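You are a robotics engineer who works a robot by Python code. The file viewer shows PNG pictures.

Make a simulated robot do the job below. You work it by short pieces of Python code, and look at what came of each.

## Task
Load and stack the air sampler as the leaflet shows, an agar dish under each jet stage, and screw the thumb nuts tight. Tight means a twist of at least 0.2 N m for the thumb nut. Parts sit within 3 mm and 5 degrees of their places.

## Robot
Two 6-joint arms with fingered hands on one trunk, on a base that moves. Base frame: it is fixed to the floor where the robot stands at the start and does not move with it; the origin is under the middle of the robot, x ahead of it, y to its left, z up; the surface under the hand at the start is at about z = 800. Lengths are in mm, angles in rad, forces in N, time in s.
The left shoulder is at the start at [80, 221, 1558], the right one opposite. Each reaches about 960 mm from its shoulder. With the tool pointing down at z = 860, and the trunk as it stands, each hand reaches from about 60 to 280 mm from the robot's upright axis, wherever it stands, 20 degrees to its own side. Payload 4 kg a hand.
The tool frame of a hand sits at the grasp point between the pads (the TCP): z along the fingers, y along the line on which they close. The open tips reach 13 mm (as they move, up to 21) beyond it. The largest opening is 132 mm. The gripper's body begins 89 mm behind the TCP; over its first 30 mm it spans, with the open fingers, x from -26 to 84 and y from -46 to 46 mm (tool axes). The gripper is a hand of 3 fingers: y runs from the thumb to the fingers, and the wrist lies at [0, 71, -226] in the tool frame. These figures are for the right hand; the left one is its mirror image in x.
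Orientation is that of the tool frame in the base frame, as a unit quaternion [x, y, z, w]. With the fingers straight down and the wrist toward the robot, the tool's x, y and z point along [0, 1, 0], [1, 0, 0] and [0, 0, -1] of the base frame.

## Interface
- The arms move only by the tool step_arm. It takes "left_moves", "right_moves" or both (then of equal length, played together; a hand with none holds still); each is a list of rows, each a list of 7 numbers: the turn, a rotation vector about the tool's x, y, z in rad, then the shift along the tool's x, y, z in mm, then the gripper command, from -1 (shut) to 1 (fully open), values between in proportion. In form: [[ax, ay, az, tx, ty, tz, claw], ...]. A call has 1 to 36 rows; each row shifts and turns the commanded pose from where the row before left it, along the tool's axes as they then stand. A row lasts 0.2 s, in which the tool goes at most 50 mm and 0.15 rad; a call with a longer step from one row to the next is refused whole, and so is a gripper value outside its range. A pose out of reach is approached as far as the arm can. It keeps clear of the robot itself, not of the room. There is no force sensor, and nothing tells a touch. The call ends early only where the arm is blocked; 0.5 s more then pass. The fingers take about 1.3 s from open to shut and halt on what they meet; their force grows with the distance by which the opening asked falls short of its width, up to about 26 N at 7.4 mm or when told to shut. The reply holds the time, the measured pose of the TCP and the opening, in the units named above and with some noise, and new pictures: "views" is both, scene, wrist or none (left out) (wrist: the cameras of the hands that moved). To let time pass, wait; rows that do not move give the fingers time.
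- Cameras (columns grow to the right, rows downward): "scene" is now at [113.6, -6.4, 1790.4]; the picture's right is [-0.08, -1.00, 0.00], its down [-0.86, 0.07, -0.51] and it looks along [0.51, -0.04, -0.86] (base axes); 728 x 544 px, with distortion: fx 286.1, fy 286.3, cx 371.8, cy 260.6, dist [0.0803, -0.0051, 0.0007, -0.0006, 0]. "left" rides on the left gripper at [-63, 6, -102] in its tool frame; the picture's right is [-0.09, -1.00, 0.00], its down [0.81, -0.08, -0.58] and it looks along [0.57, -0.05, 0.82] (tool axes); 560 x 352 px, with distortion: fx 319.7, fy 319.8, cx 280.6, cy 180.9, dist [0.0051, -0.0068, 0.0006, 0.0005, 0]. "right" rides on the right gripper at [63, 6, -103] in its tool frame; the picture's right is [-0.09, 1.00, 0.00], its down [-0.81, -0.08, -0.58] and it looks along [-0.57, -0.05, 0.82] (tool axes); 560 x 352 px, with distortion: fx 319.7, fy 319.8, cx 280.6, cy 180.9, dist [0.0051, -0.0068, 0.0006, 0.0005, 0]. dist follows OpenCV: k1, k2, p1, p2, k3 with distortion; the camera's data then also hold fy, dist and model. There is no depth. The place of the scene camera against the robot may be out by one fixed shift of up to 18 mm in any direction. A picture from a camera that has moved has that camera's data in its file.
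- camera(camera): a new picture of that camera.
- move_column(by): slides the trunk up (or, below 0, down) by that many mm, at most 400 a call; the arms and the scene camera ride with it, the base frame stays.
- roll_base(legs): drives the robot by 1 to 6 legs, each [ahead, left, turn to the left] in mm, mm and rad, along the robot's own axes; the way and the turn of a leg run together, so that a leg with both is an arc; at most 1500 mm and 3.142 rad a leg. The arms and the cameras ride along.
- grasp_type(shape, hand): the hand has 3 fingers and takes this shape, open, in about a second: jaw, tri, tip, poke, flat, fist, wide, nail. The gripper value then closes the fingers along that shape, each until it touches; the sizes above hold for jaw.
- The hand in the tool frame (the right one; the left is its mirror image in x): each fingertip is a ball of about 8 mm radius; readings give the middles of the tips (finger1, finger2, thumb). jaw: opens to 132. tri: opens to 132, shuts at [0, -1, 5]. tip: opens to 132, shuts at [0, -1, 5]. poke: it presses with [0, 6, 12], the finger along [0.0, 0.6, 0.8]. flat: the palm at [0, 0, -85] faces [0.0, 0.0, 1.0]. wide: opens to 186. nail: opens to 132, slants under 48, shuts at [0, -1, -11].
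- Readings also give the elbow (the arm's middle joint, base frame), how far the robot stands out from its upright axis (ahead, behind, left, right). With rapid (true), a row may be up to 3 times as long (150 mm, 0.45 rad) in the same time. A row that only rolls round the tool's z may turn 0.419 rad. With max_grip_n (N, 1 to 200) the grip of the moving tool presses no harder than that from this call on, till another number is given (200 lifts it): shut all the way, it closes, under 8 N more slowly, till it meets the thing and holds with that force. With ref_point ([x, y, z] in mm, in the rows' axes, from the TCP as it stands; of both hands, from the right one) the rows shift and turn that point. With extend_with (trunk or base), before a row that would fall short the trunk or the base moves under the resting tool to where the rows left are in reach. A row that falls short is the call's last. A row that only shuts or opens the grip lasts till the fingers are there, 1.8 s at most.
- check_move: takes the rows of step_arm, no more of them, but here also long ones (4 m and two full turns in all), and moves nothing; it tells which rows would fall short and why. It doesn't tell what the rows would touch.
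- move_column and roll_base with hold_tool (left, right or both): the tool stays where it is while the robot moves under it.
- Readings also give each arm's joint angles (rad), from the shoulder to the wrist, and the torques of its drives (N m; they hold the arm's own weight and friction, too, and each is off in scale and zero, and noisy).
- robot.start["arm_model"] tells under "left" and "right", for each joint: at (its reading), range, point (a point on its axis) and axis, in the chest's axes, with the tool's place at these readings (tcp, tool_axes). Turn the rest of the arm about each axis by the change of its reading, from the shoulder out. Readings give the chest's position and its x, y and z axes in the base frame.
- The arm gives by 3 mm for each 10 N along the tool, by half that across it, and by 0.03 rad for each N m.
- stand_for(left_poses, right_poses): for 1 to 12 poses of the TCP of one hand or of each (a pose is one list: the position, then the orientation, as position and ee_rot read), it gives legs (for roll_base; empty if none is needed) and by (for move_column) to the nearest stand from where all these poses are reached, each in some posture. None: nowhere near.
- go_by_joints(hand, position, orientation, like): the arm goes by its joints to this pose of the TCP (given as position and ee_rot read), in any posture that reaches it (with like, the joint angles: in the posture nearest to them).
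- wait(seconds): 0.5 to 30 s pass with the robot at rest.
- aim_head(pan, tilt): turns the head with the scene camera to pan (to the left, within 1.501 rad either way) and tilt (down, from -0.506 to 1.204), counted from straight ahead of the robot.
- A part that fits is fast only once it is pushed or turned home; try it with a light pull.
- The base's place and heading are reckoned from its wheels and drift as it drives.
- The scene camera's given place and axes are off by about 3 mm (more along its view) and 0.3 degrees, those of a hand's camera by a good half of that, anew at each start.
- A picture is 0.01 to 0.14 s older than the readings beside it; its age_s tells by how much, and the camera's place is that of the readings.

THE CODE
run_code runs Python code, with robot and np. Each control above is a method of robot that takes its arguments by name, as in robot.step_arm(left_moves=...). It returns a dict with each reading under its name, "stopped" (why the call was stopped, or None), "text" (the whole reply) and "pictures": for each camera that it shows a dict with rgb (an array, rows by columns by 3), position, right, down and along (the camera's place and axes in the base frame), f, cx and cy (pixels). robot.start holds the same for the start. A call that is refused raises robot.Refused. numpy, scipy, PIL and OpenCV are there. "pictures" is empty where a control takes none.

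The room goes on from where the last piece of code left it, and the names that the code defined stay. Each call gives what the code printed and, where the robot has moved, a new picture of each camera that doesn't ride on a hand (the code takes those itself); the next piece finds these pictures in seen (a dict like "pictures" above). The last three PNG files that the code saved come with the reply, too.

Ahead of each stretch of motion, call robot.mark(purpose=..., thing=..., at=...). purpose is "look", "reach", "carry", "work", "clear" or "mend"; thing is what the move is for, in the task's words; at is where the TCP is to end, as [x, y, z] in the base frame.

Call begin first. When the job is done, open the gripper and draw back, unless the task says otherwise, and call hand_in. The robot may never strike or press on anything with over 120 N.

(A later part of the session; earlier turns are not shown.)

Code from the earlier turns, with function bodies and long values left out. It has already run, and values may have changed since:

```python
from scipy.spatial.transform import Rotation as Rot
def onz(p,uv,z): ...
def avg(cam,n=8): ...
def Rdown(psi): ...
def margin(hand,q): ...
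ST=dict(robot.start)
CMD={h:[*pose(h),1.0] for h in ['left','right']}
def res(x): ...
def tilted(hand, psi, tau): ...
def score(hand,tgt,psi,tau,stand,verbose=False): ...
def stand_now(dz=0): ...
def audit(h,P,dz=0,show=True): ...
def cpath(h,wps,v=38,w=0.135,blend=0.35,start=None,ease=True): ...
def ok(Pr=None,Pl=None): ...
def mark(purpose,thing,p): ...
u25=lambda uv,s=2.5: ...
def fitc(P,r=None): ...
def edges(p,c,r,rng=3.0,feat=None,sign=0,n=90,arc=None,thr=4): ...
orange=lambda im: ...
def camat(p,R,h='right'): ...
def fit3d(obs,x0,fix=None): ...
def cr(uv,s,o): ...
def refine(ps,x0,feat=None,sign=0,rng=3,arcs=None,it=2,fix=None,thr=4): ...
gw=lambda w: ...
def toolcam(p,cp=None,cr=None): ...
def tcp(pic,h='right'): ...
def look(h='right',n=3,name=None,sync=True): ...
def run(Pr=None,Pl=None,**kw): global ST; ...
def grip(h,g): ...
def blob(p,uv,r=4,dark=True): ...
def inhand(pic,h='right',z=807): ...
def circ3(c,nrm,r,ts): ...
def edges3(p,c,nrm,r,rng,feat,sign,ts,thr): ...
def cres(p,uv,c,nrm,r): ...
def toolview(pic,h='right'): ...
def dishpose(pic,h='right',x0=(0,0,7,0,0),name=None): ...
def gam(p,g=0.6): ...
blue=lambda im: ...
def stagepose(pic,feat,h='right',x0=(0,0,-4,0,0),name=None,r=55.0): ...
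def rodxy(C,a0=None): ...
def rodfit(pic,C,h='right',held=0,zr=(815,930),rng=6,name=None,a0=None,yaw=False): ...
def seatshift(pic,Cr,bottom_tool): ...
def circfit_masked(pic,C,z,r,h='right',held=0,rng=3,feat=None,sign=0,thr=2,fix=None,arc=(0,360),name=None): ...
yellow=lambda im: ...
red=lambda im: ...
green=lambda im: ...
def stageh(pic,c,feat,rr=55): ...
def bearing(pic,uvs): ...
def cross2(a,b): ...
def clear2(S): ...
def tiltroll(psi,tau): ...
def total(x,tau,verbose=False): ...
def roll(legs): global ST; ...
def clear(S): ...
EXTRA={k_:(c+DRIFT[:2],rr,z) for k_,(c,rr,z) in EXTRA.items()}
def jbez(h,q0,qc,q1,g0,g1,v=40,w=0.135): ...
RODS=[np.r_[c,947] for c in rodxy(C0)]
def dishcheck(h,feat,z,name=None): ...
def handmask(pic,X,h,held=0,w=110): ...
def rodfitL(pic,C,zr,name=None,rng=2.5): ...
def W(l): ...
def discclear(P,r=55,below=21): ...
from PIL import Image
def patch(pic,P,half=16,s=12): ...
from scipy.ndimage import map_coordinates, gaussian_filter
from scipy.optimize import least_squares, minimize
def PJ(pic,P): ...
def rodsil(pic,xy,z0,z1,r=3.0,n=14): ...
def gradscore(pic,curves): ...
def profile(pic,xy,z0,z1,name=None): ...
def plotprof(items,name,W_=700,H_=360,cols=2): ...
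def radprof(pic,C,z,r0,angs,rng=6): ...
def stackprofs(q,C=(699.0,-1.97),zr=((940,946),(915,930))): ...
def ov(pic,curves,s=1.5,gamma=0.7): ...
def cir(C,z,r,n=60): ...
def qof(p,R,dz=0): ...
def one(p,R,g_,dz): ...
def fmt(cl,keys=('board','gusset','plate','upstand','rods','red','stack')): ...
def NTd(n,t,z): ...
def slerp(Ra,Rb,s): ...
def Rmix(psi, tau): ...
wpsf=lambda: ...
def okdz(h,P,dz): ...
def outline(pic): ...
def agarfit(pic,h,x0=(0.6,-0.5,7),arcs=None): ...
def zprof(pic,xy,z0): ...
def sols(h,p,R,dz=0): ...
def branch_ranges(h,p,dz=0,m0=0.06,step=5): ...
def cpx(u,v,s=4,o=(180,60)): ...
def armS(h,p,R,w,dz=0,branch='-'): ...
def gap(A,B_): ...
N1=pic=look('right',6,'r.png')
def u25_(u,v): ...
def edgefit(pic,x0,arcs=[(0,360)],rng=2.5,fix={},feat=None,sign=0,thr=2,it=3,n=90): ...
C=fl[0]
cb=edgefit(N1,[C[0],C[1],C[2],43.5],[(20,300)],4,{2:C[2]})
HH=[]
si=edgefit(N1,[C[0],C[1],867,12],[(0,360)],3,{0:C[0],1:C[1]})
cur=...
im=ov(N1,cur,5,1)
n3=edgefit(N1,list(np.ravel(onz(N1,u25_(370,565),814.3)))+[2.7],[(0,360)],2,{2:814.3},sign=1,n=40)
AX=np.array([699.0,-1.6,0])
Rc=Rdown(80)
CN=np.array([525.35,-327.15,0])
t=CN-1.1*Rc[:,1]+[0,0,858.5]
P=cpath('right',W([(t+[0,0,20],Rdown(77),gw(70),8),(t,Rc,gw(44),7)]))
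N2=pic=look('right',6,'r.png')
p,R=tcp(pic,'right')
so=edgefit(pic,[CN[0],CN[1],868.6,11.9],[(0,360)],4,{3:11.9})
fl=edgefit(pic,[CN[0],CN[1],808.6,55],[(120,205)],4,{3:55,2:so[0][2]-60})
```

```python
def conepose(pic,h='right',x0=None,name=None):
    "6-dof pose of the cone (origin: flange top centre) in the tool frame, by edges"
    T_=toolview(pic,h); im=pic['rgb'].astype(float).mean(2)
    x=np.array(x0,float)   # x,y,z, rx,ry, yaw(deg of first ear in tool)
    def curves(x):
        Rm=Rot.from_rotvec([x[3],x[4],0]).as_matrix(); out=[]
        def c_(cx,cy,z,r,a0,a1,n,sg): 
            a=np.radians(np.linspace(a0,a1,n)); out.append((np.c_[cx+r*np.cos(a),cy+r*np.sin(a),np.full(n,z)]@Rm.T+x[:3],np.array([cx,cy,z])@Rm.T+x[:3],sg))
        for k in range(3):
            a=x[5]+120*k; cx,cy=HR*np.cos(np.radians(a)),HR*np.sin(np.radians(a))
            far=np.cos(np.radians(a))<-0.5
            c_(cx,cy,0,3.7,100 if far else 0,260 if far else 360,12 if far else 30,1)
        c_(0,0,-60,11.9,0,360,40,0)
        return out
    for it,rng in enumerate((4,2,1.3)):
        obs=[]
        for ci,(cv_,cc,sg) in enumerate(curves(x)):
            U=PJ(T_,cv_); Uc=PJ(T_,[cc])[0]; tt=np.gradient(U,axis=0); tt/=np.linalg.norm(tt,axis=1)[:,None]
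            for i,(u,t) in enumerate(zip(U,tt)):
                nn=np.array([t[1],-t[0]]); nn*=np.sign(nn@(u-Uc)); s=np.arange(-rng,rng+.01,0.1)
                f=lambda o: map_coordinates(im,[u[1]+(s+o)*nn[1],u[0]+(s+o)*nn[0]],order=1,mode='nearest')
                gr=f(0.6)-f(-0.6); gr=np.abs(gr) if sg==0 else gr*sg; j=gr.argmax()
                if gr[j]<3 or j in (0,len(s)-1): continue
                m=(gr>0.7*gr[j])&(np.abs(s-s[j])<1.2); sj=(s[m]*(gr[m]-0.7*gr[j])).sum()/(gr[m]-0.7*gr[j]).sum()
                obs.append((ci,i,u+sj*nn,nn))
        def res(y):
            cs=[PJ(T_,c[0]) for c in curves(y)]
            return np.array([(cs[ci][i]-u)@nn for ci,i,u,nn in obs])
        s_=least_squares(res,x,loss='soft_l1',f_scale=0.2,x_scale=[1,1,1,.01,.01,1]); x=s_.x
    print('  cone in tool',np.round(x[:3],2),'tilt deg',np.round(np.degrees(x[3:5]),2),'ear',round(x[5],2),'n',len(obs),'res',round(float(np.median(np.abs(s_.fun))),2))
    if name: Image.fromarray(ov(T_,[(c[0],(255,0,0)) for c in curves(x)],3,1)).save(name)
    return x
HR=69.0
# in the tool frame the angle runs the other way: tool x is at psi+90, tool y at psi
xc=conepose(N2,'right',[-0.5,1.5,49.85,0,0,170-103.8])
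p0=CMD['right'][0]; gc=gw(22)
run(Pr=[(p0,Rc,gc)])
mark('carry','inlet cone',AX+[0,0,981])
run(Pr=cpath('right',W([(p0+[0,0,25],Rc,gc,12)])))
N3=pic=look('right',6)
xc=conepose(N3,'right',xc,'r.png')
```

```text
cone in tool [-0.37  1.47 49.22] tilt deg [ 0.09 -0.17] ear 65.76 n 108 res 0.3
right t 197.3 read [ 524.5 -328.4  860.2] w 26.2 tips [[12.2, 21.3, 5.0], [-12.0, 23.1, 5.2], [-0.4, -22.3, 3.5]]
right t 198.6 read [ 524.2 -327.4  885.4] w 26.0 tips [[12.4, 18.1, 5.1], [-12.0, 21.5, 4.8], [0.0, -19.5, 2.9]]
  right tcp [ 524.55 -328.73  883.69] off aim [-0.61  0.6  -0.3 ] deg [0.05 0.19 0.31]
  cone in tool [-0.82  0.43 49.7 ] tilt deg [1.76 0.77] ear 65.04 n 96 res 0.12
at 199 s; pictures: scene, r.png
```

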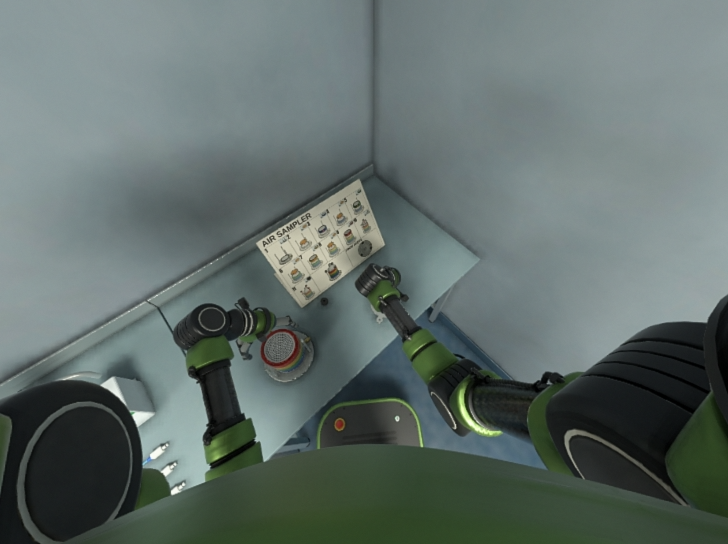

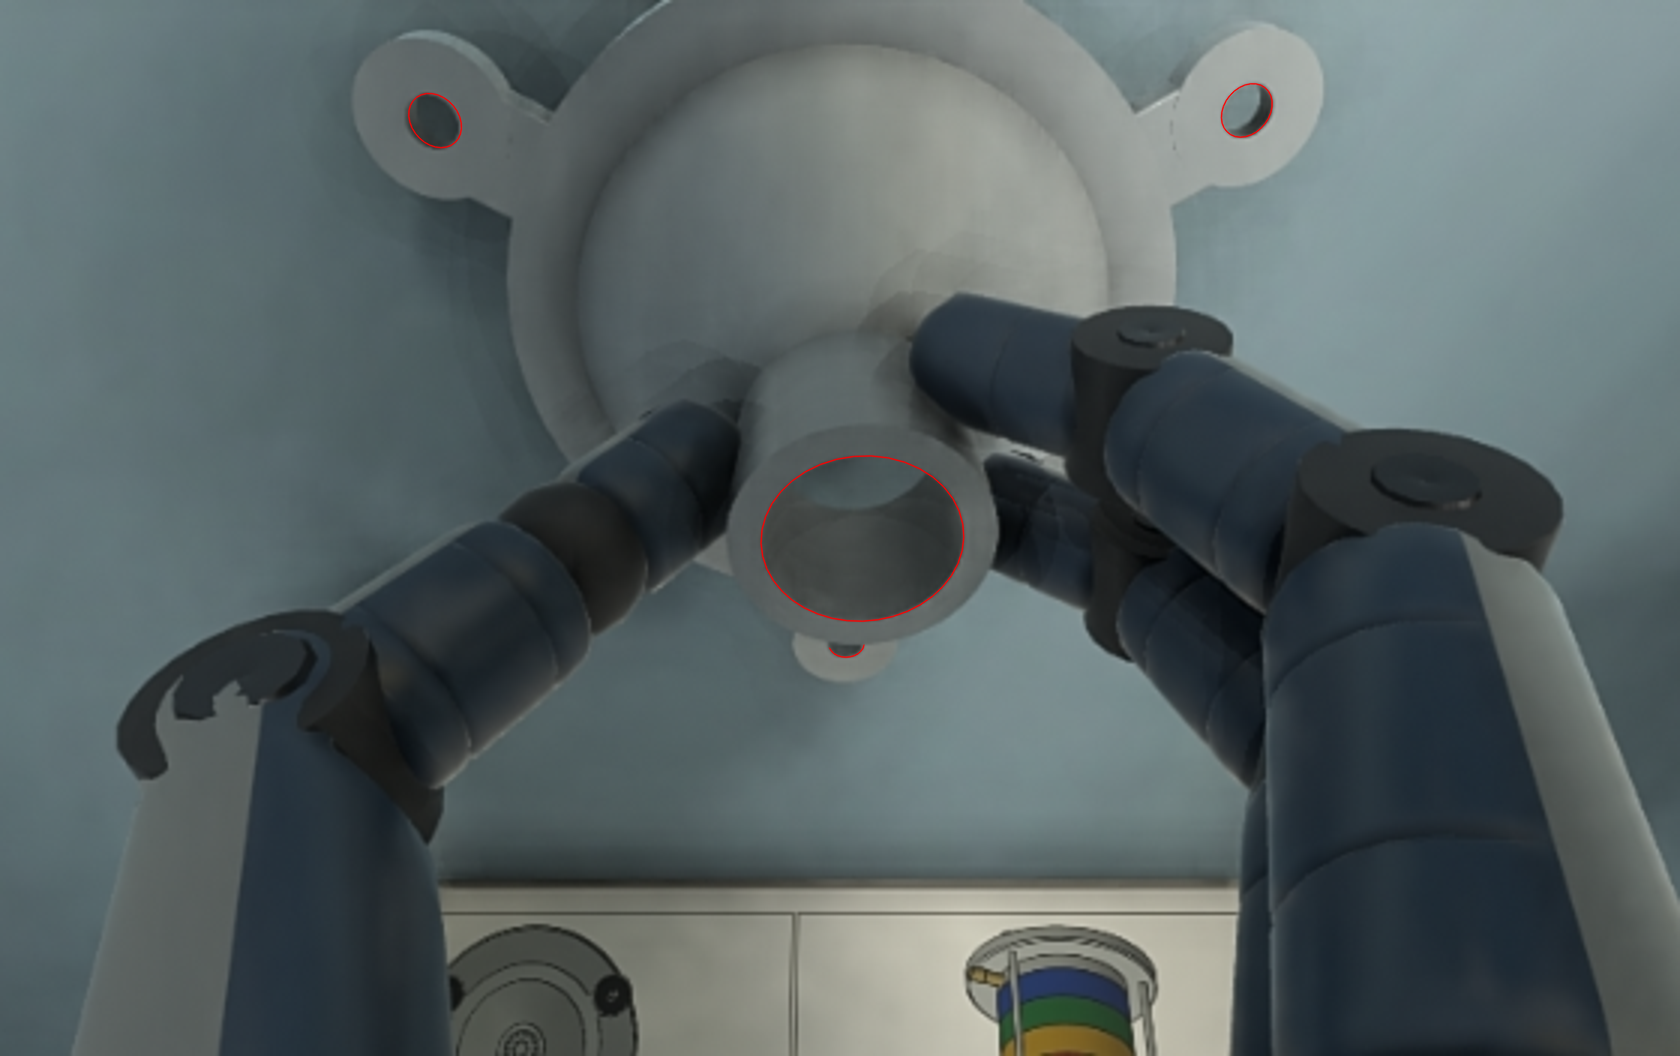

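```python
def rodcentre(pic,C,offs,r=69.0,dl=0):
    d=np.array(C)-np.array([699.39,-0.95]); A=[];b=[]
    for rd,o,a in zip(RODS[1:],offs,(103,223)):
        xy=rd[:2]+d; cam=np.array(pic['position'][:2]); v=xy-cam; v/=np.linalg.norm(v); t=np.array([-v[1],v[0]])
        pt=xy+o*t; v=pt-cam; v/=np.linalg.norm(v); t=np.array([-v[1],v[0]])
        e=r*np.array([np.cos(np.radians(a+dl)),np.sin(np.radians(a+dl))])
        A.append(t); b.append(t@(pt-e))
    return np.linalg.solve(A,b)
for nm,C,offs in [('L12',(699.39,-0.95),(0.95,-0.35)),('Y4',(698.24,0.01),(1.08,-0.15)),('M21',(699.85,-0.41),(2.05,0.28))]:
    print(nm,[np.round(np.array(C)-rodcentre(globals()[nm],C,offs,69,dl),2) for dl in (-1,0,1)])
# base plate, whole visible arcs
for nm,C,z in [('L11',(698.57,-1.08),875.4),('L12',(699.39,-0.95),875.36),('Y4',(698.24,0.01),898.54),('M21',(699.85,-0.41),922.73)]:
    q=globals()[nm]
    arcs={'L11':[(25,75),(-100,-70)],'L12':[(45,95),(-100,-85),(-140,-122)],'Y4':[(45,80),(-100,-85)],'M21':[(50,72),(-104,-92)]}[nm]
    x=edgefit(q,[C[0],C[1],z-(z-814.1),80],arcs,3,{3:80,2:z-{'L11':61.3,'L12':61.3,'Y4':84.9,'M21':108.7}[nm]},sign=-1,n=200)
    print(nm,x,'stage - plate',np.round(np.array(C)-x[0][:2],2))
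```

```text
L12 [array([0.34, 1.99]), array([-0. ,  0.8]), array([-0.36, -0.38])]
Y4 [array([0.37, 2.18]), array([-0.,  1.]), array([-0.4 , -0.16])]
M21 [array([1.11, 2.83]), array([0.74, 1.64]), array([0.35, 0.45])]
L11 (array([698.23,  -1.53, 814.1 ,  80.  ]), 0.044, 35) stage - plate [0.34 0.45]
L12 (array([699.33,  -1.5 , 814.06,  80.  ]), 0.039, 44) stage - plate [0.06 0.55]
Y4 (array([698.38,  -0.76, 813.64,  80.  ]), 0.024, 25) stage - plate [-0.14  0.77]
M21 (array([699.51,  -1.76, 814.03,  80.  ]), 0.044, 16) stage - plate [0.34 1.35]
at 199 s; pictures: none, as the robot has not moved
```

```python
def conetarget(xc,P_,th):
    Rin=Rot.from_rotvec([xc[3],xc[4],0]).as_matrix()@Rot.from_euler('z',xc[5],degrees=True).as_matrix()
    x_=np.array([np.cos(np.radians(th)),np.sin(np.radians(th)),0]); z_=np.array([0,0,-1.]); Rd=np.c_[x_,np.cross(z_,x_),z_]
    R=Rd@Rin.T; return np.array(P_,float)-R@xc[:3],R
pt,Rk=conetarget(xc,[699.5,-1.8,968],103.3); print(pt,Rk)
Pr=cpath('right',W([([545,-280,985],Rc,gc,30),([640,-110,1024],Rk,gc,34),(pt+[-2,-4,5],Rk,gc,28),(pt,Rk,gc,8)]))
Pl=cpath('left',W([([800,90,1000],Rdown(68),gw(90)),([885,185,930],Rdown(68),gw(44))]))
print(len(Pr),len(Pl))
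n=max(len(Pr),len(Pl)); Pl2=Pl+[Pl[-1]]*(n-len(Pl)); Pr2=Pr+[Pr[-1]]*(n-len(Pr))
audit('right',Pr); audit('left',Pl); ok(Pr=Pr2,Pl=Pl2)
for a,b in zip(Pr2,Pl2):
    _,A=armS('right',a[0],a[1],26); _,B_=armS('left',b[0],b[1],60)
    print(np.round(a[0]),np.round(b[0]),gap(A,B_)[0], 'flange bottom',round(a[0][2]-58.5),'dist',round(np.hypot(*(a[0]-AX)[:2])))
```

```text
[ 697.65   -3.41 1017.65] [[-0.98  0.2   0.02]
 [ 0.2   0.98  0.03]
 [-0.01  0.03 -1.  ]]
17 10
right 17 rows; joint margin 0.10 (j6) max dq 0.09 {'rods': 61, 'table': 78, 'stack': 76}
left 10 rows; joint margin 0.10 (j6) max dq 0.12 {'tap': 69, 'rods': 53, 'stack': 63}
[ 526. -325.  891.] [ 705.    6. 1012.] 209 flange bottom 832 dist 367
[ 530. -316.  909.] [ 724.   22. 1009.] 225 flange bottom 851 dist 357
[ 535. -304.  935.] [ 750.   45. 1006.] 249 flange bottom 877 dist 344
[ 540. -291.  961.] [ 776.   69. 1003.] 263 flange bottom 903 dist 330
[ 549. -273.  981.] [801.  93. 995.] 259 flange bottom 922 dist 311
[ 562. -249.  992.] [823. 116. 981.] 249 flange bottom 934 dist 282
[ 578. -220.  999.] [844. 140. 963.] 236 flange bottom 940 dist 250
[ 594. -192. 1005.] [865. 163. 946.] 215 flange bottom 947 dist 217
[ 610. -163. 1012.] [879. 179. 935.] 192 flange bottom 953 dist 184
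[ 626. -135. 1018.] [885. 185. 930.] 170 flange bottom 960 dist 152
[ 641. -108. 1022.] [885. 185. 930.] 149 flange bottom 964 dist 121
[ 655.  -83. 1024.] [885. 185. 930.] 131 flange bottom 965 dist 92
[ 668.  -59. 1023.] [885. 185. 930.] 115 flange bottom 965 dist 65
[ 681.  -35. 1023.] [885. 185. 930.] 98 flange bottom 965 dist 38
[ 692.  -15. 1021.] [885. 185. 930.] 85 flange bottom 963 dist 15
[ 697.   -5. 1019.] [885. 185. 930.] 79 flange bottom 961 dist 4
[ 698.   -3. 1018.] [885. 185. 930.] 78 flange bottom 959 dist 2
at 199 s; pictures: scene
```

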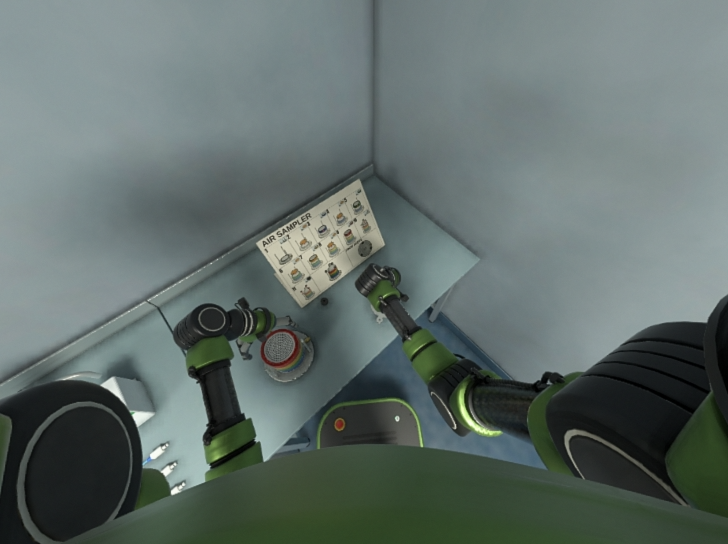

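```python
run(Pr=Pr2,Pl=Pl2)
print(ST['chest position'],ST['right_joint angles'])
N4=pic=look('right',6,'r.png')
xc=conepose(N4,'right',xc)
```

```text
right t 203.2 read [ 697.3   -2.7 1019.3] w 26.1 tips [[12.2, 17.6, 4.4], [-12.0, 21.5, 4.8], [0.0, -19.5, 2.9]]
left t 203.2 read [884.2 185.5 929.5] w 43.6 tips [[-11.9, 30.9, 5.2], [11.1, 29.8, 4.4], [-0.1, -31.5, 4.0]]
[300.3, 118.2, 1571.6] [-1.166, 0.487, 0.0, 1.161, -0.637, -1.901, -1.234]
  right tcp [ 698.68   -3.49 1017.15] off aim [ 1.03 -0.08 -0.5 ] deg [-0.24 -0.06  0.04]
  cone in tool [-0.8   0.36 49.8 ] tilt deg [1.37 1.19] ear 64.76 n 97 res 0.22
at 203 s; pictures: scene, r.png
```

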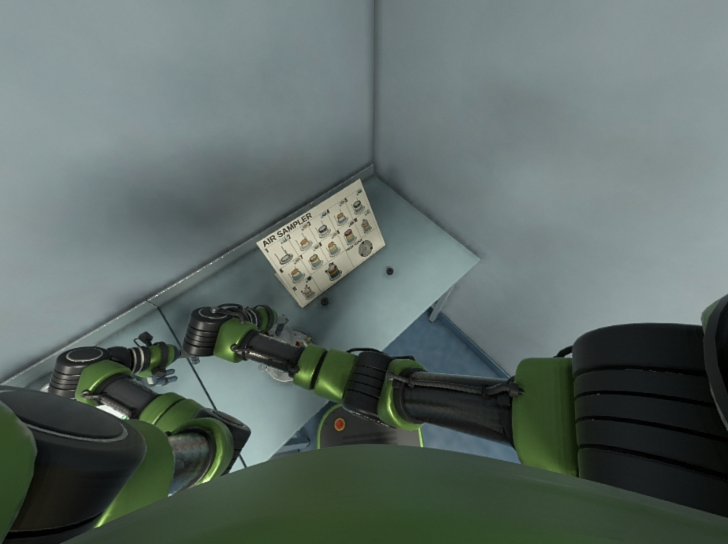

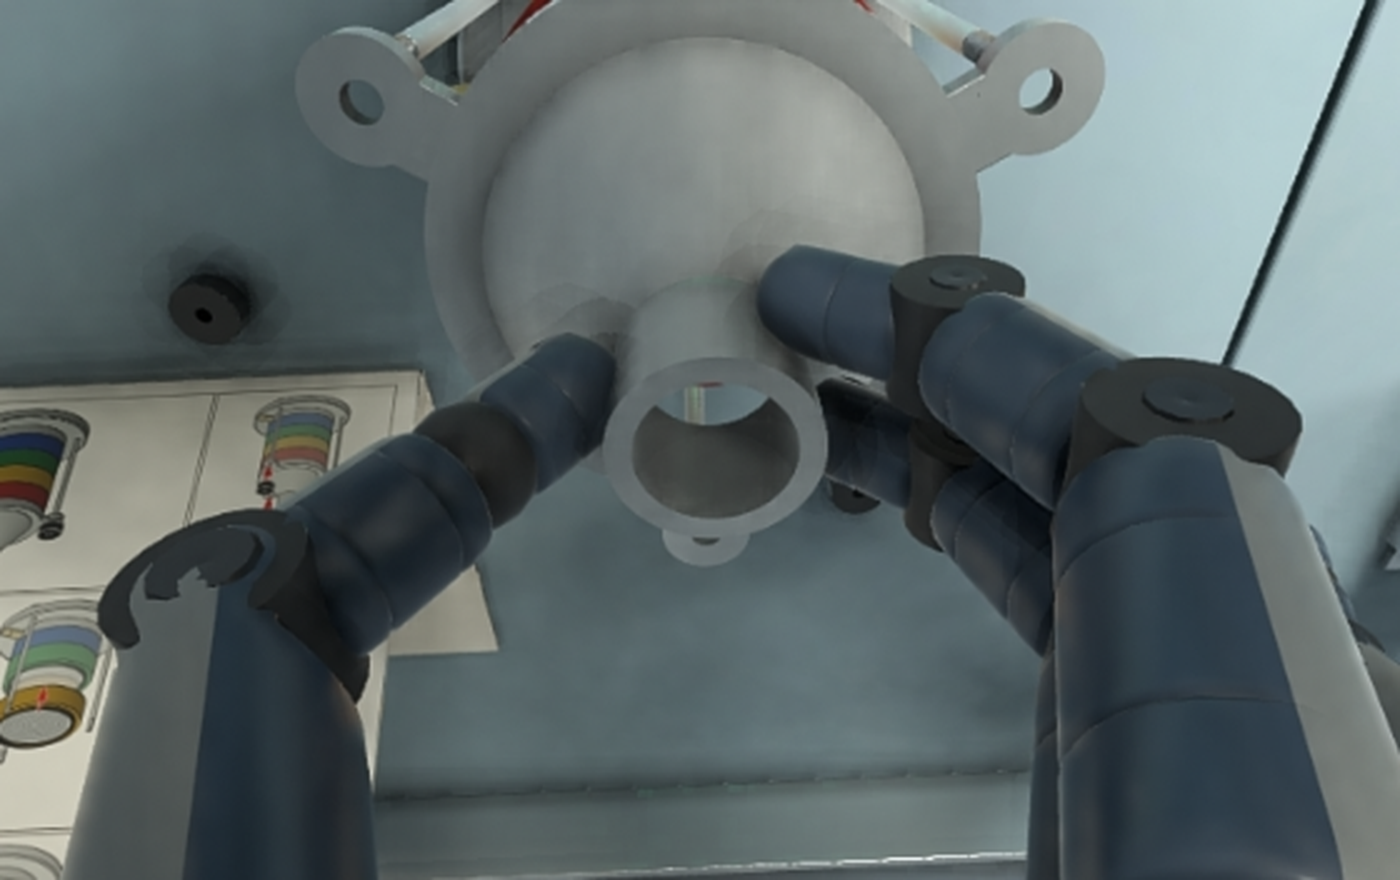

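```python
def holes(pic,xc,h='right'):
    p,R=tcp(pic,h); Rm=Rot.from_rotvec([xc[3],xc[4],0]).as_matrix()
    Hs=[p+R@(xc[:3]+Rm@np.array([HR*np.cos(np.radians(xc[5]+120*k)),HR*np.sin(np.radians(xc[5]+120*k)),0])) for k in range(3)]
    return Hs, R@Rm[:,2]
def rodprofs(pic,Hs,zr,name='pf.png'):
    items=[]; cur=[]
    for Hh,(z0,z1) in zip(Hs,zr):
        ss,pr,t=profile(pic,Hh[:2],z0,z1); items.append((f'{np.round(Hh,1)} t={np.round(t,2)}',[(ss,pr,2)]))
        cur+=[(c_,(255,0,0)) for c_ in rodsil(pic,Hh[:2],z0,z1)]
    items.append(('',[]))
    plotprof(items,name); Image.fromarray(ov(pic,cur,3,1)[:700]).save('g.png')
Hs,nz=holes(N4,xc); print(np.round(Hs,2),np.degrees(nz[:2]))
rodprofs(N4,Hs,[(908,928),(908,922),(908,928)])
```

```text
[[684.29  64.92 967.74]
 [766.75 -21.59 967.  ]
 [650.6  -49.75 967.45]] [-0.28  0.22]
at 203 s; pictures: pf.png, g.png
```

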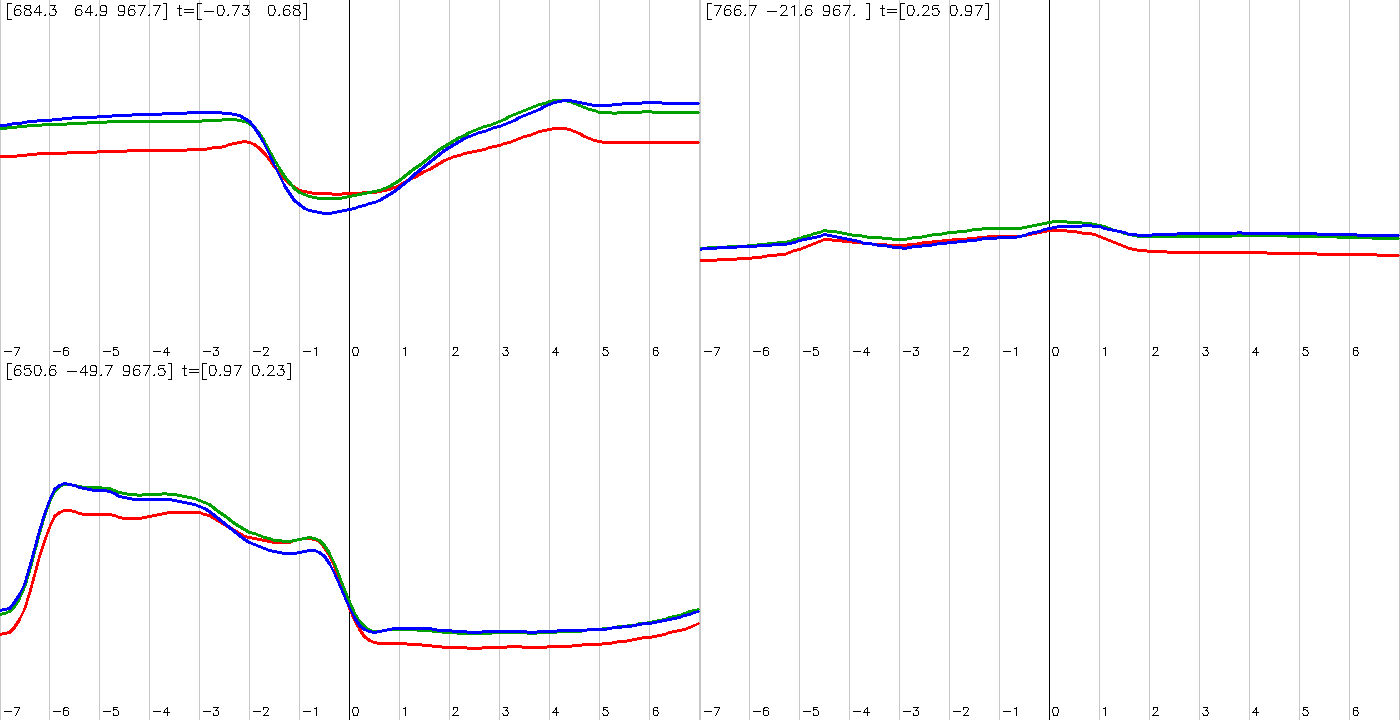

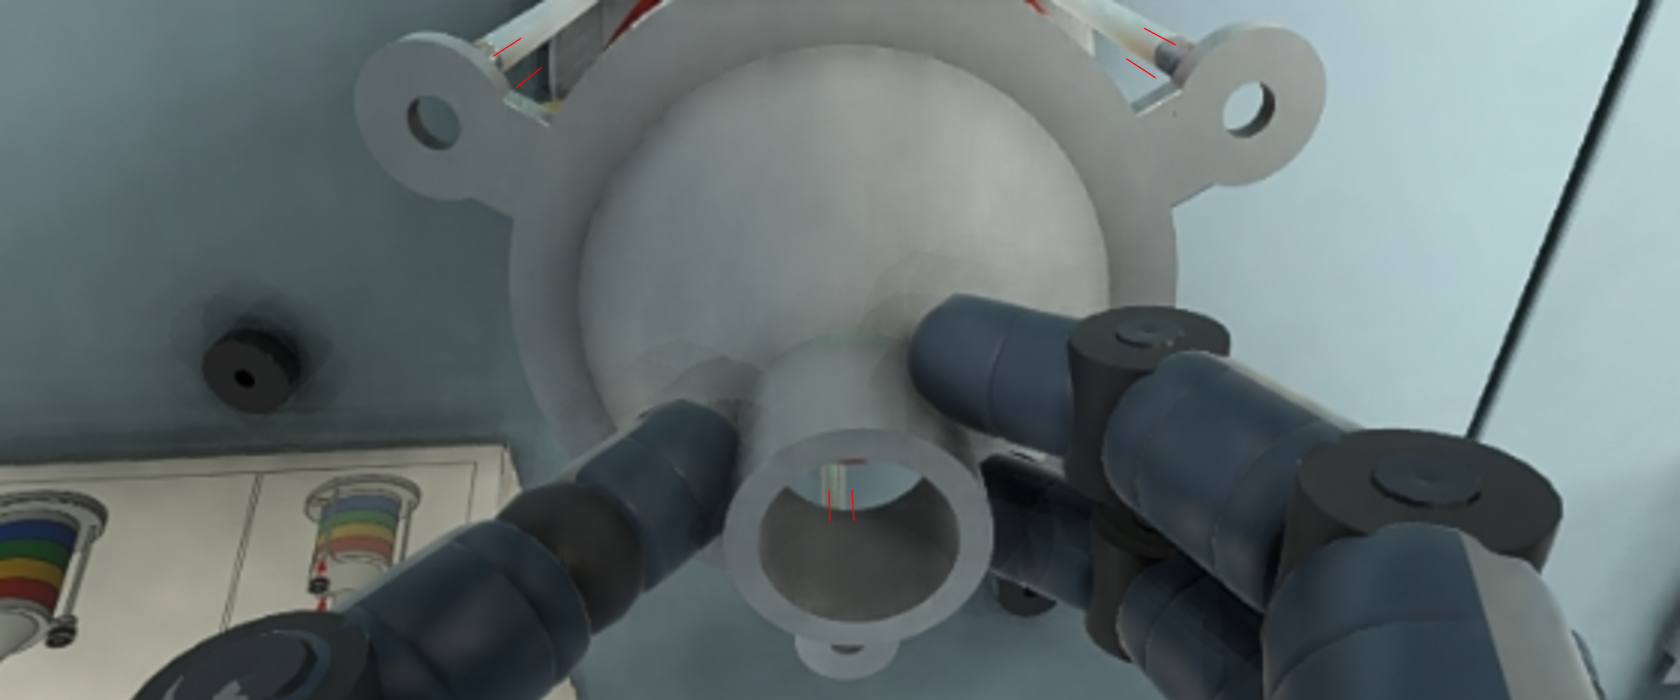

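```python
def solve_rods(Hs,pic,offs,dth_list=(-1,-0.5,0,0.5,1)):
    Cc=np.mean(Hs,0)[:2]; cam=np.array(pic['position'][:2]); out=[]
    for dth in dth_list:
        A=[];b=[]
        for Hh,o in zip(Hs,offs):
            if o is None: continue
            v=Hh[:2]-cam; v/=np.linalg.norm(v); t=np.array([-v[1],v[0]]); e=Hh[:2]-Cc
            A.append(t); b.append(o-np.radians(dth)*(t@np.array([-e[1],e[0]])))
        s=np.linalg.lstsq(np.array(A),np.array(b),rcond=None)[0]
        rods=[Hh[:2]+s+np.radians(dth)*np.array([-(Hh[1]-Cc[1]),Hh[0]-Cc[0]]) for Hh in Hs]
        out.append((dth,s,rods,Cc+s)); print(dth,'shift',np.round(s,2),'centre',np.round(Cc+s,2),'res',np.round(np.array(A)@s-b,2),'ear L angle',round(np.degrees(np.arctan2(*(Hs[0][:2]-Cc)[::-1]))+dth,2))
    return out
sol=solve_rods(Hs,N4,(1.5,-1.9,-3.2))
N4b=avg('right',16)
tiles=[]
for k,box in [(2,(150,0,210,45)),(0,(355,0,415,45))]:
    row=[]
    for dth,s,rods,Cc in (sol[1],sol[3]):
        cur=[(cir(rods[k],932.5,3),(255,0,0)),(cir(Cc,813.5,80,400),(0,255,0)),(cir(Cc,922.7,55,400),(0,0,255))]
        im=ov(N4b,cur,12,1); row.append(im[box[1]*12:box[3]*12,box[0]*12:box[2]*12])
    tiles.append(np.vstack(row))
Image.fromarray(np.hstack(tiles)).save('g.png')
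```

```text
-1 shift [-2.76  0.08] centre [697.79  -2.06] res [-0.08  0.08 -0.08] ear L angle 102.63
-0.5 shift [-2.91 -0.53] centre [697.64  -2.67] res [-0.06  0.05 -0.06] ear L angle 103.13
0 shift [-3.05 -1.14] centre [697.5   -3.28] res [-0.03  0.03 -0.03] ear L angle 103.63
0.5 shift [-3.2  -1.75] centre [697.35  -3.89] res [-0.  0. -0.] ear L angle 104.13
1 shift [-3.34 -2.36] centre [697.21  -4.5 ] res [ 0.02 -0.02  0.02] ear L angle 104.63
at 203 s; pictures: g.png
```

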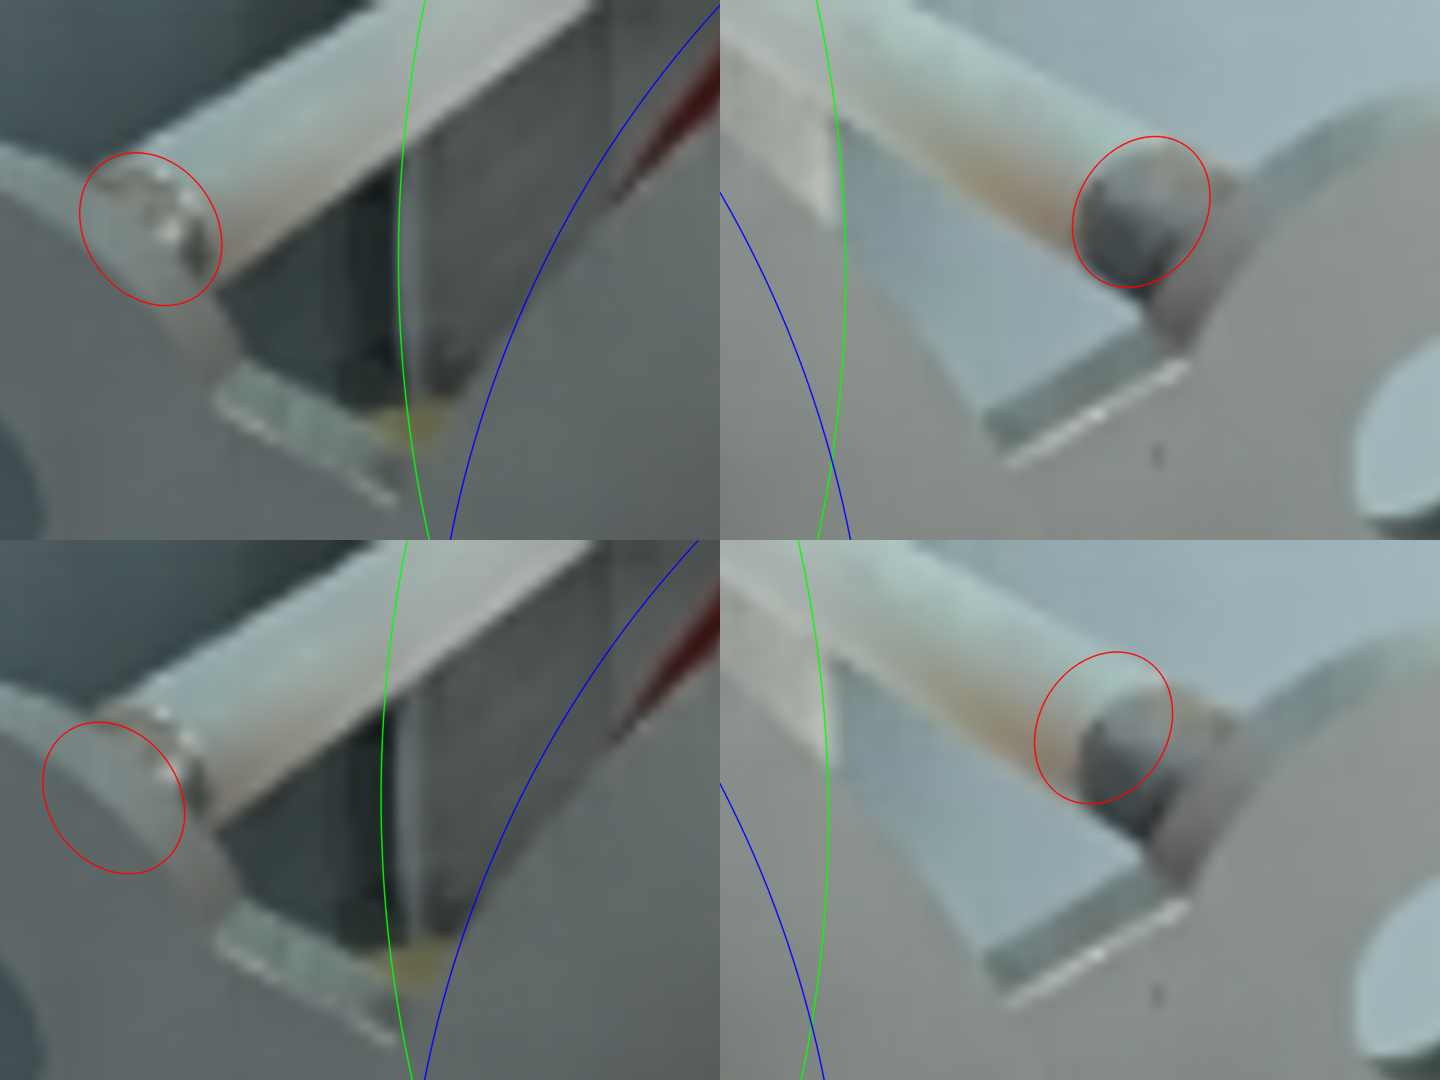

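```python
xm=xc.copy(); xm[3:5]=np.radians([1.5,1.05])
pt,Rk=conetarget(xm,[697.64,-2.67,955.5],103.13); print(pt-CMD['right'][0])
P=cpath('right',W([(pt+[0,0,7],Rk,gc,6),(pt,Rk,gc,5)]))
run(Pr=P)
N5=pic=look('right',10,'r.png')
xc=conepose(N5,'right',xc)
Hs,nz=holes(N5,xc); print(np.round(Hs,2),np.degrees(nz[:2]))
rodprofs(N5,Hs,[(895,915),(900,915),(895,915)])
```

```text
[ -3.06  -0.45 -11.9 ]
right t 204.5 read [ 693.8   -3.5 1005.9] w 26.3 tips [[12.2, 17.6, 4.4], [-12.0, 21.5, 4.8], [0.0, -19.5, 2.9]]
  right tcp [ 695.39   -4.39 1007.49] off aim [-0.23 -0.45  2.24] deg [0.01 0.14 0.05]
  cone in tool [-1.43  0.58 49.64] tilt deg [1.13 0.43] ear 64.82 n 105 res 0.24
[[682.28  64.17 958.05]
 [763.97 -23.07 958.46]
 [647.58 -50.19 957.24]] [0.54 0.25]
at 204 s; pictures: scene, r.png, pf.png, g.png
```

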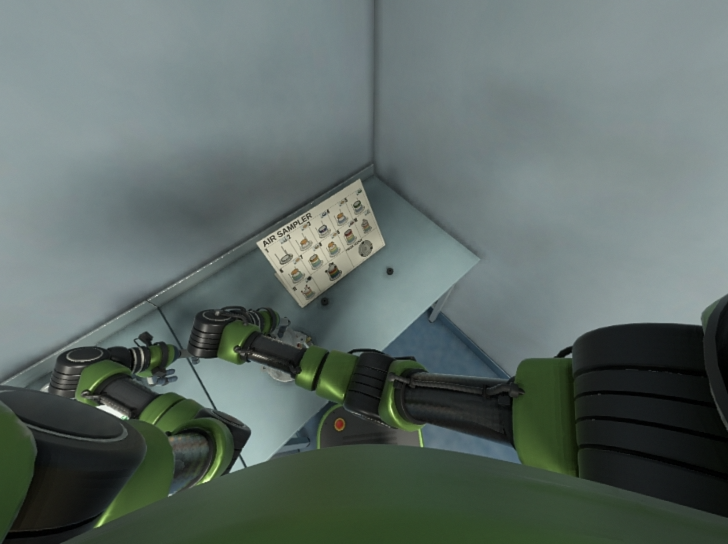

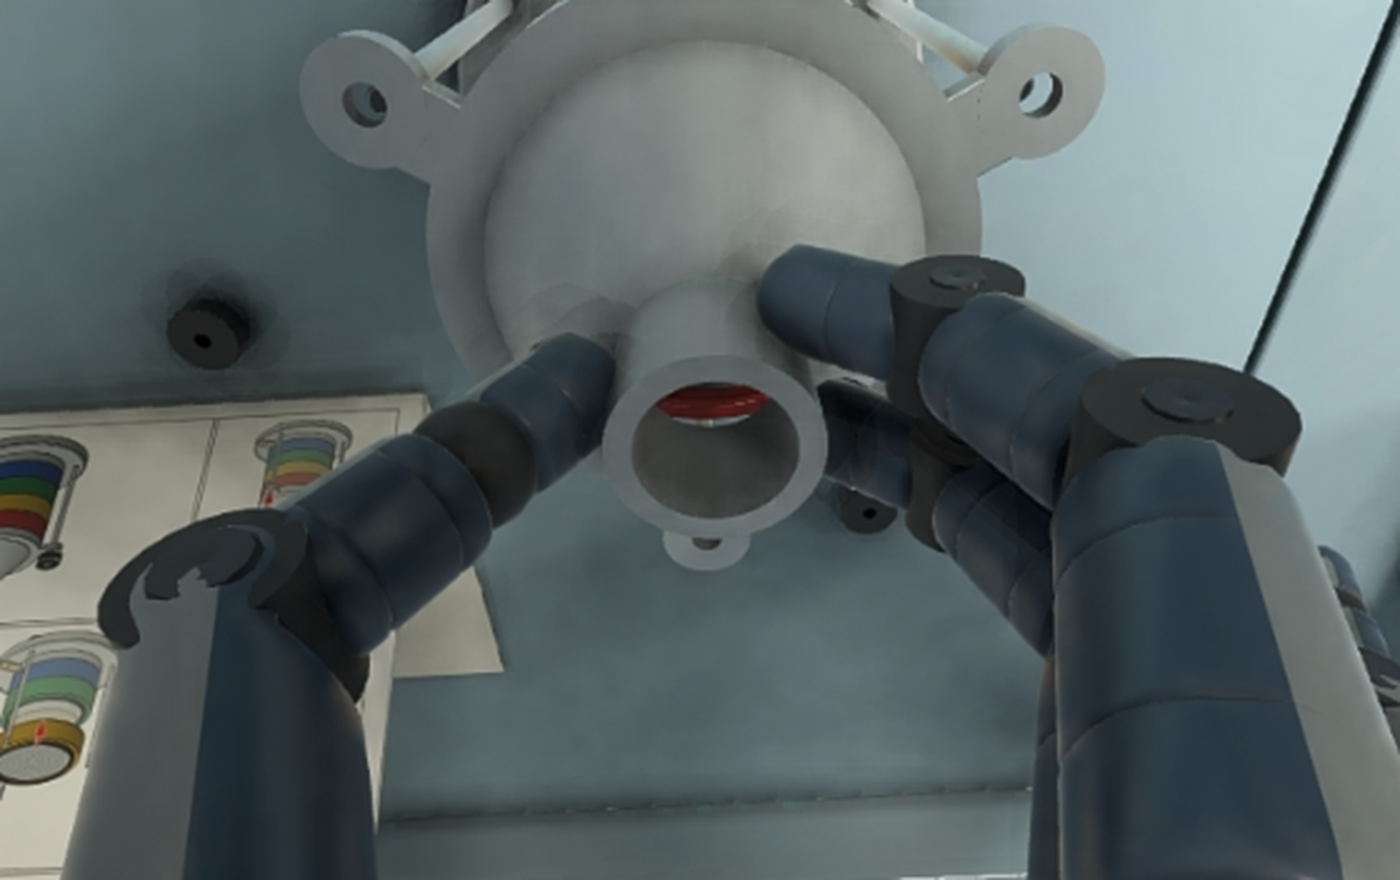

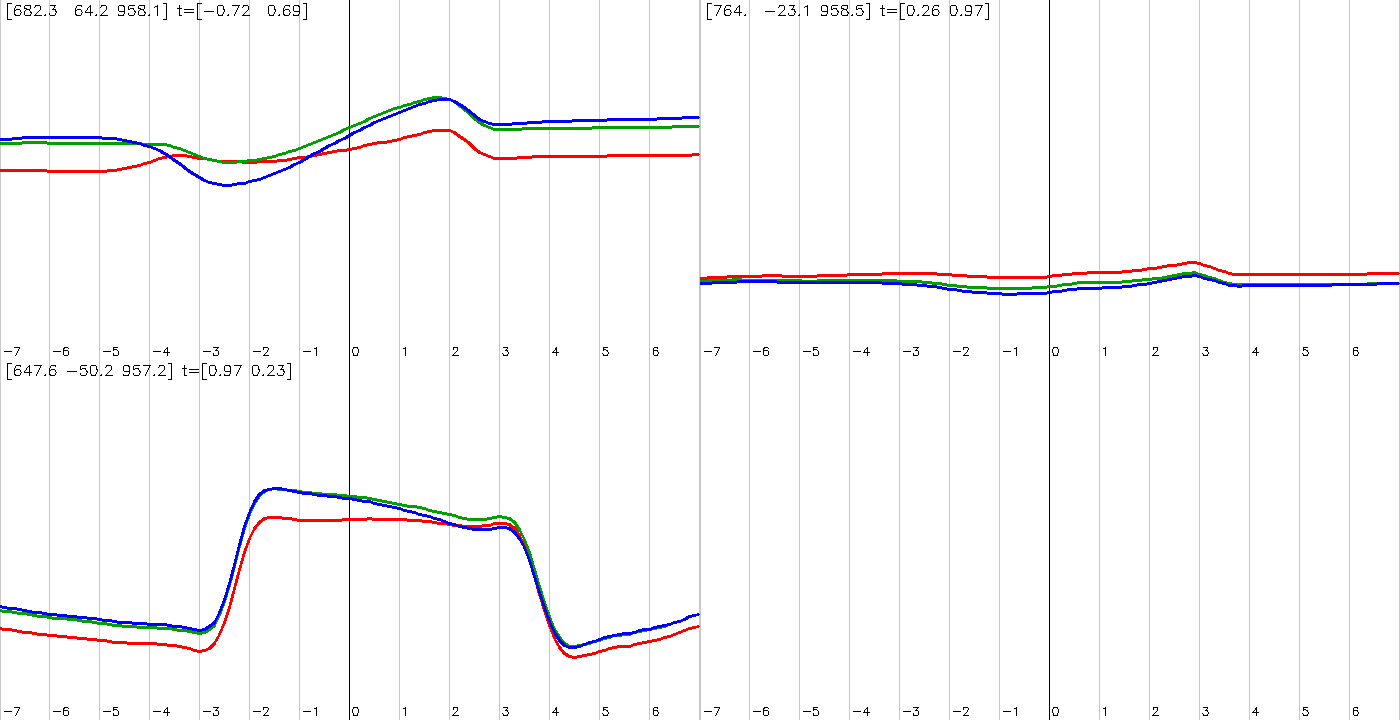

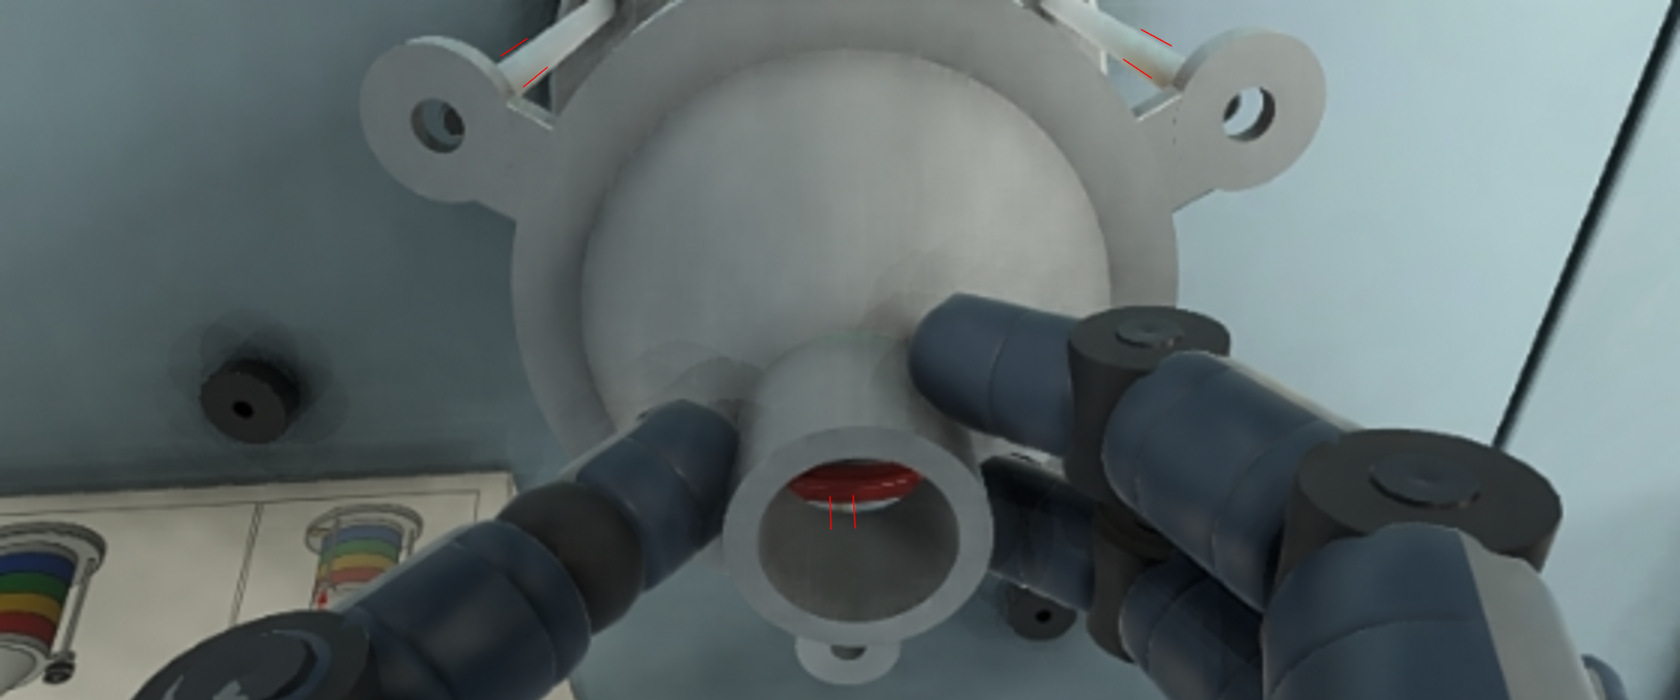

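```python
sol=solve_rods(Hs,N5,(-0.7,None,0.72),(-0.5,0,0.5))
tiles=[]
for k,box in [(2,(128,26,168,56)),(0,(396,22,436,52))]:
    row=[]
    for dth,s,rods,Cc in sol:
        cur=[(cir(rods[k],948.3,2.2),(255,0,0)),(cir(rods[k],947.5,3),(255,128,0)),(cir(Hs[k],Hs[k][2],3.7),(0,255,0)),(cir(Hs[k],Hs[k][2]-4,3.7),(0,0,255))]
        im=ov(N5,cur,14,1); row.append(im[box[1]*14:box[3]*14,box[0]*14:box[2]*14])
    tiles.append(np.vstack(row))
Image.fromarray(np.hstack(tiles)).save('g.png')
```

```text
-0.5 shift [0.94 0.45] centre [698.89  -2.57] res [0. 0.] ear L angle 102.62
0 shift [ 0.78 -0.19] centre [698.73  -3.22] res [ 0. -0.] ear L angle 103.12
0.5 shift [ 0.63 -0.84] centre [698.57  -3.86] res [ 0. -0.] ear L angle 103.62
at 204 s; pictures: g.png
```

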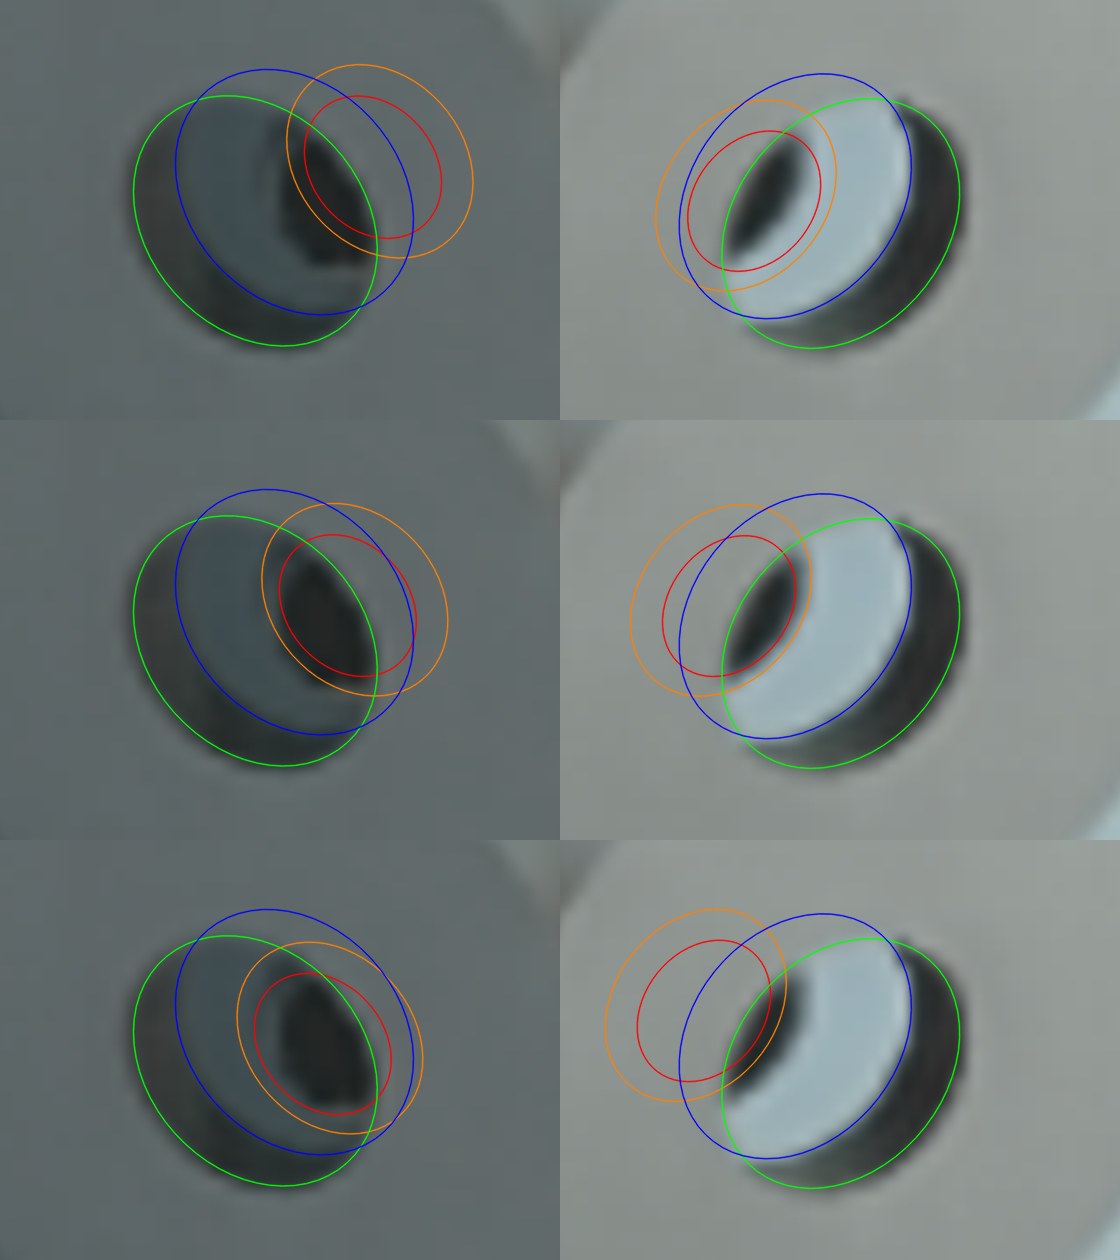

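```python
p0=CMD['right'][0]; t=p0+np.array([0.85,-0.15,0])
P=[(t+[0,0,-1.5],Rk,gc),(t+[0,0,-4],Rk,gc),(t+[0,0,-6.5],Rk,gc),(t+[0,0,-9],Rk,gc),(t+[0,0,-11],Rk,gc)]
run(Pr=P)
N6=pic=look('right',6,'r.png',sync=False)
xc=conepose(N6,'right',xc)
Hs,nz=holes(N6,xc); print(np.round(Hs,2),np.degrees(nz[:2]))
```

```text
right t 205.8 read [695.2  -1.9 995.6] w 26.3 tips [[12.2, 17.6, 4.4], [-12.0, 21.5, 4.8], [0.0, -19.5, 2.9]]
  right tcp [695.95  -4.09 995.64] off aim [-0.29  0.45 -0.85] deg [ 0.42  0.08 -0.43]
  cone in tool [-1.41  0.6  49.55] tilt deg [1.12 0.41] ear 64.75 n 104 res 0.23
[[683.38  64.92 946.76]
 [764.43 -22.9  946.64]
 [647.85 -49.17 945.08]] [0.62 0.65]
at 206 s; pictures: scene, r.png
```

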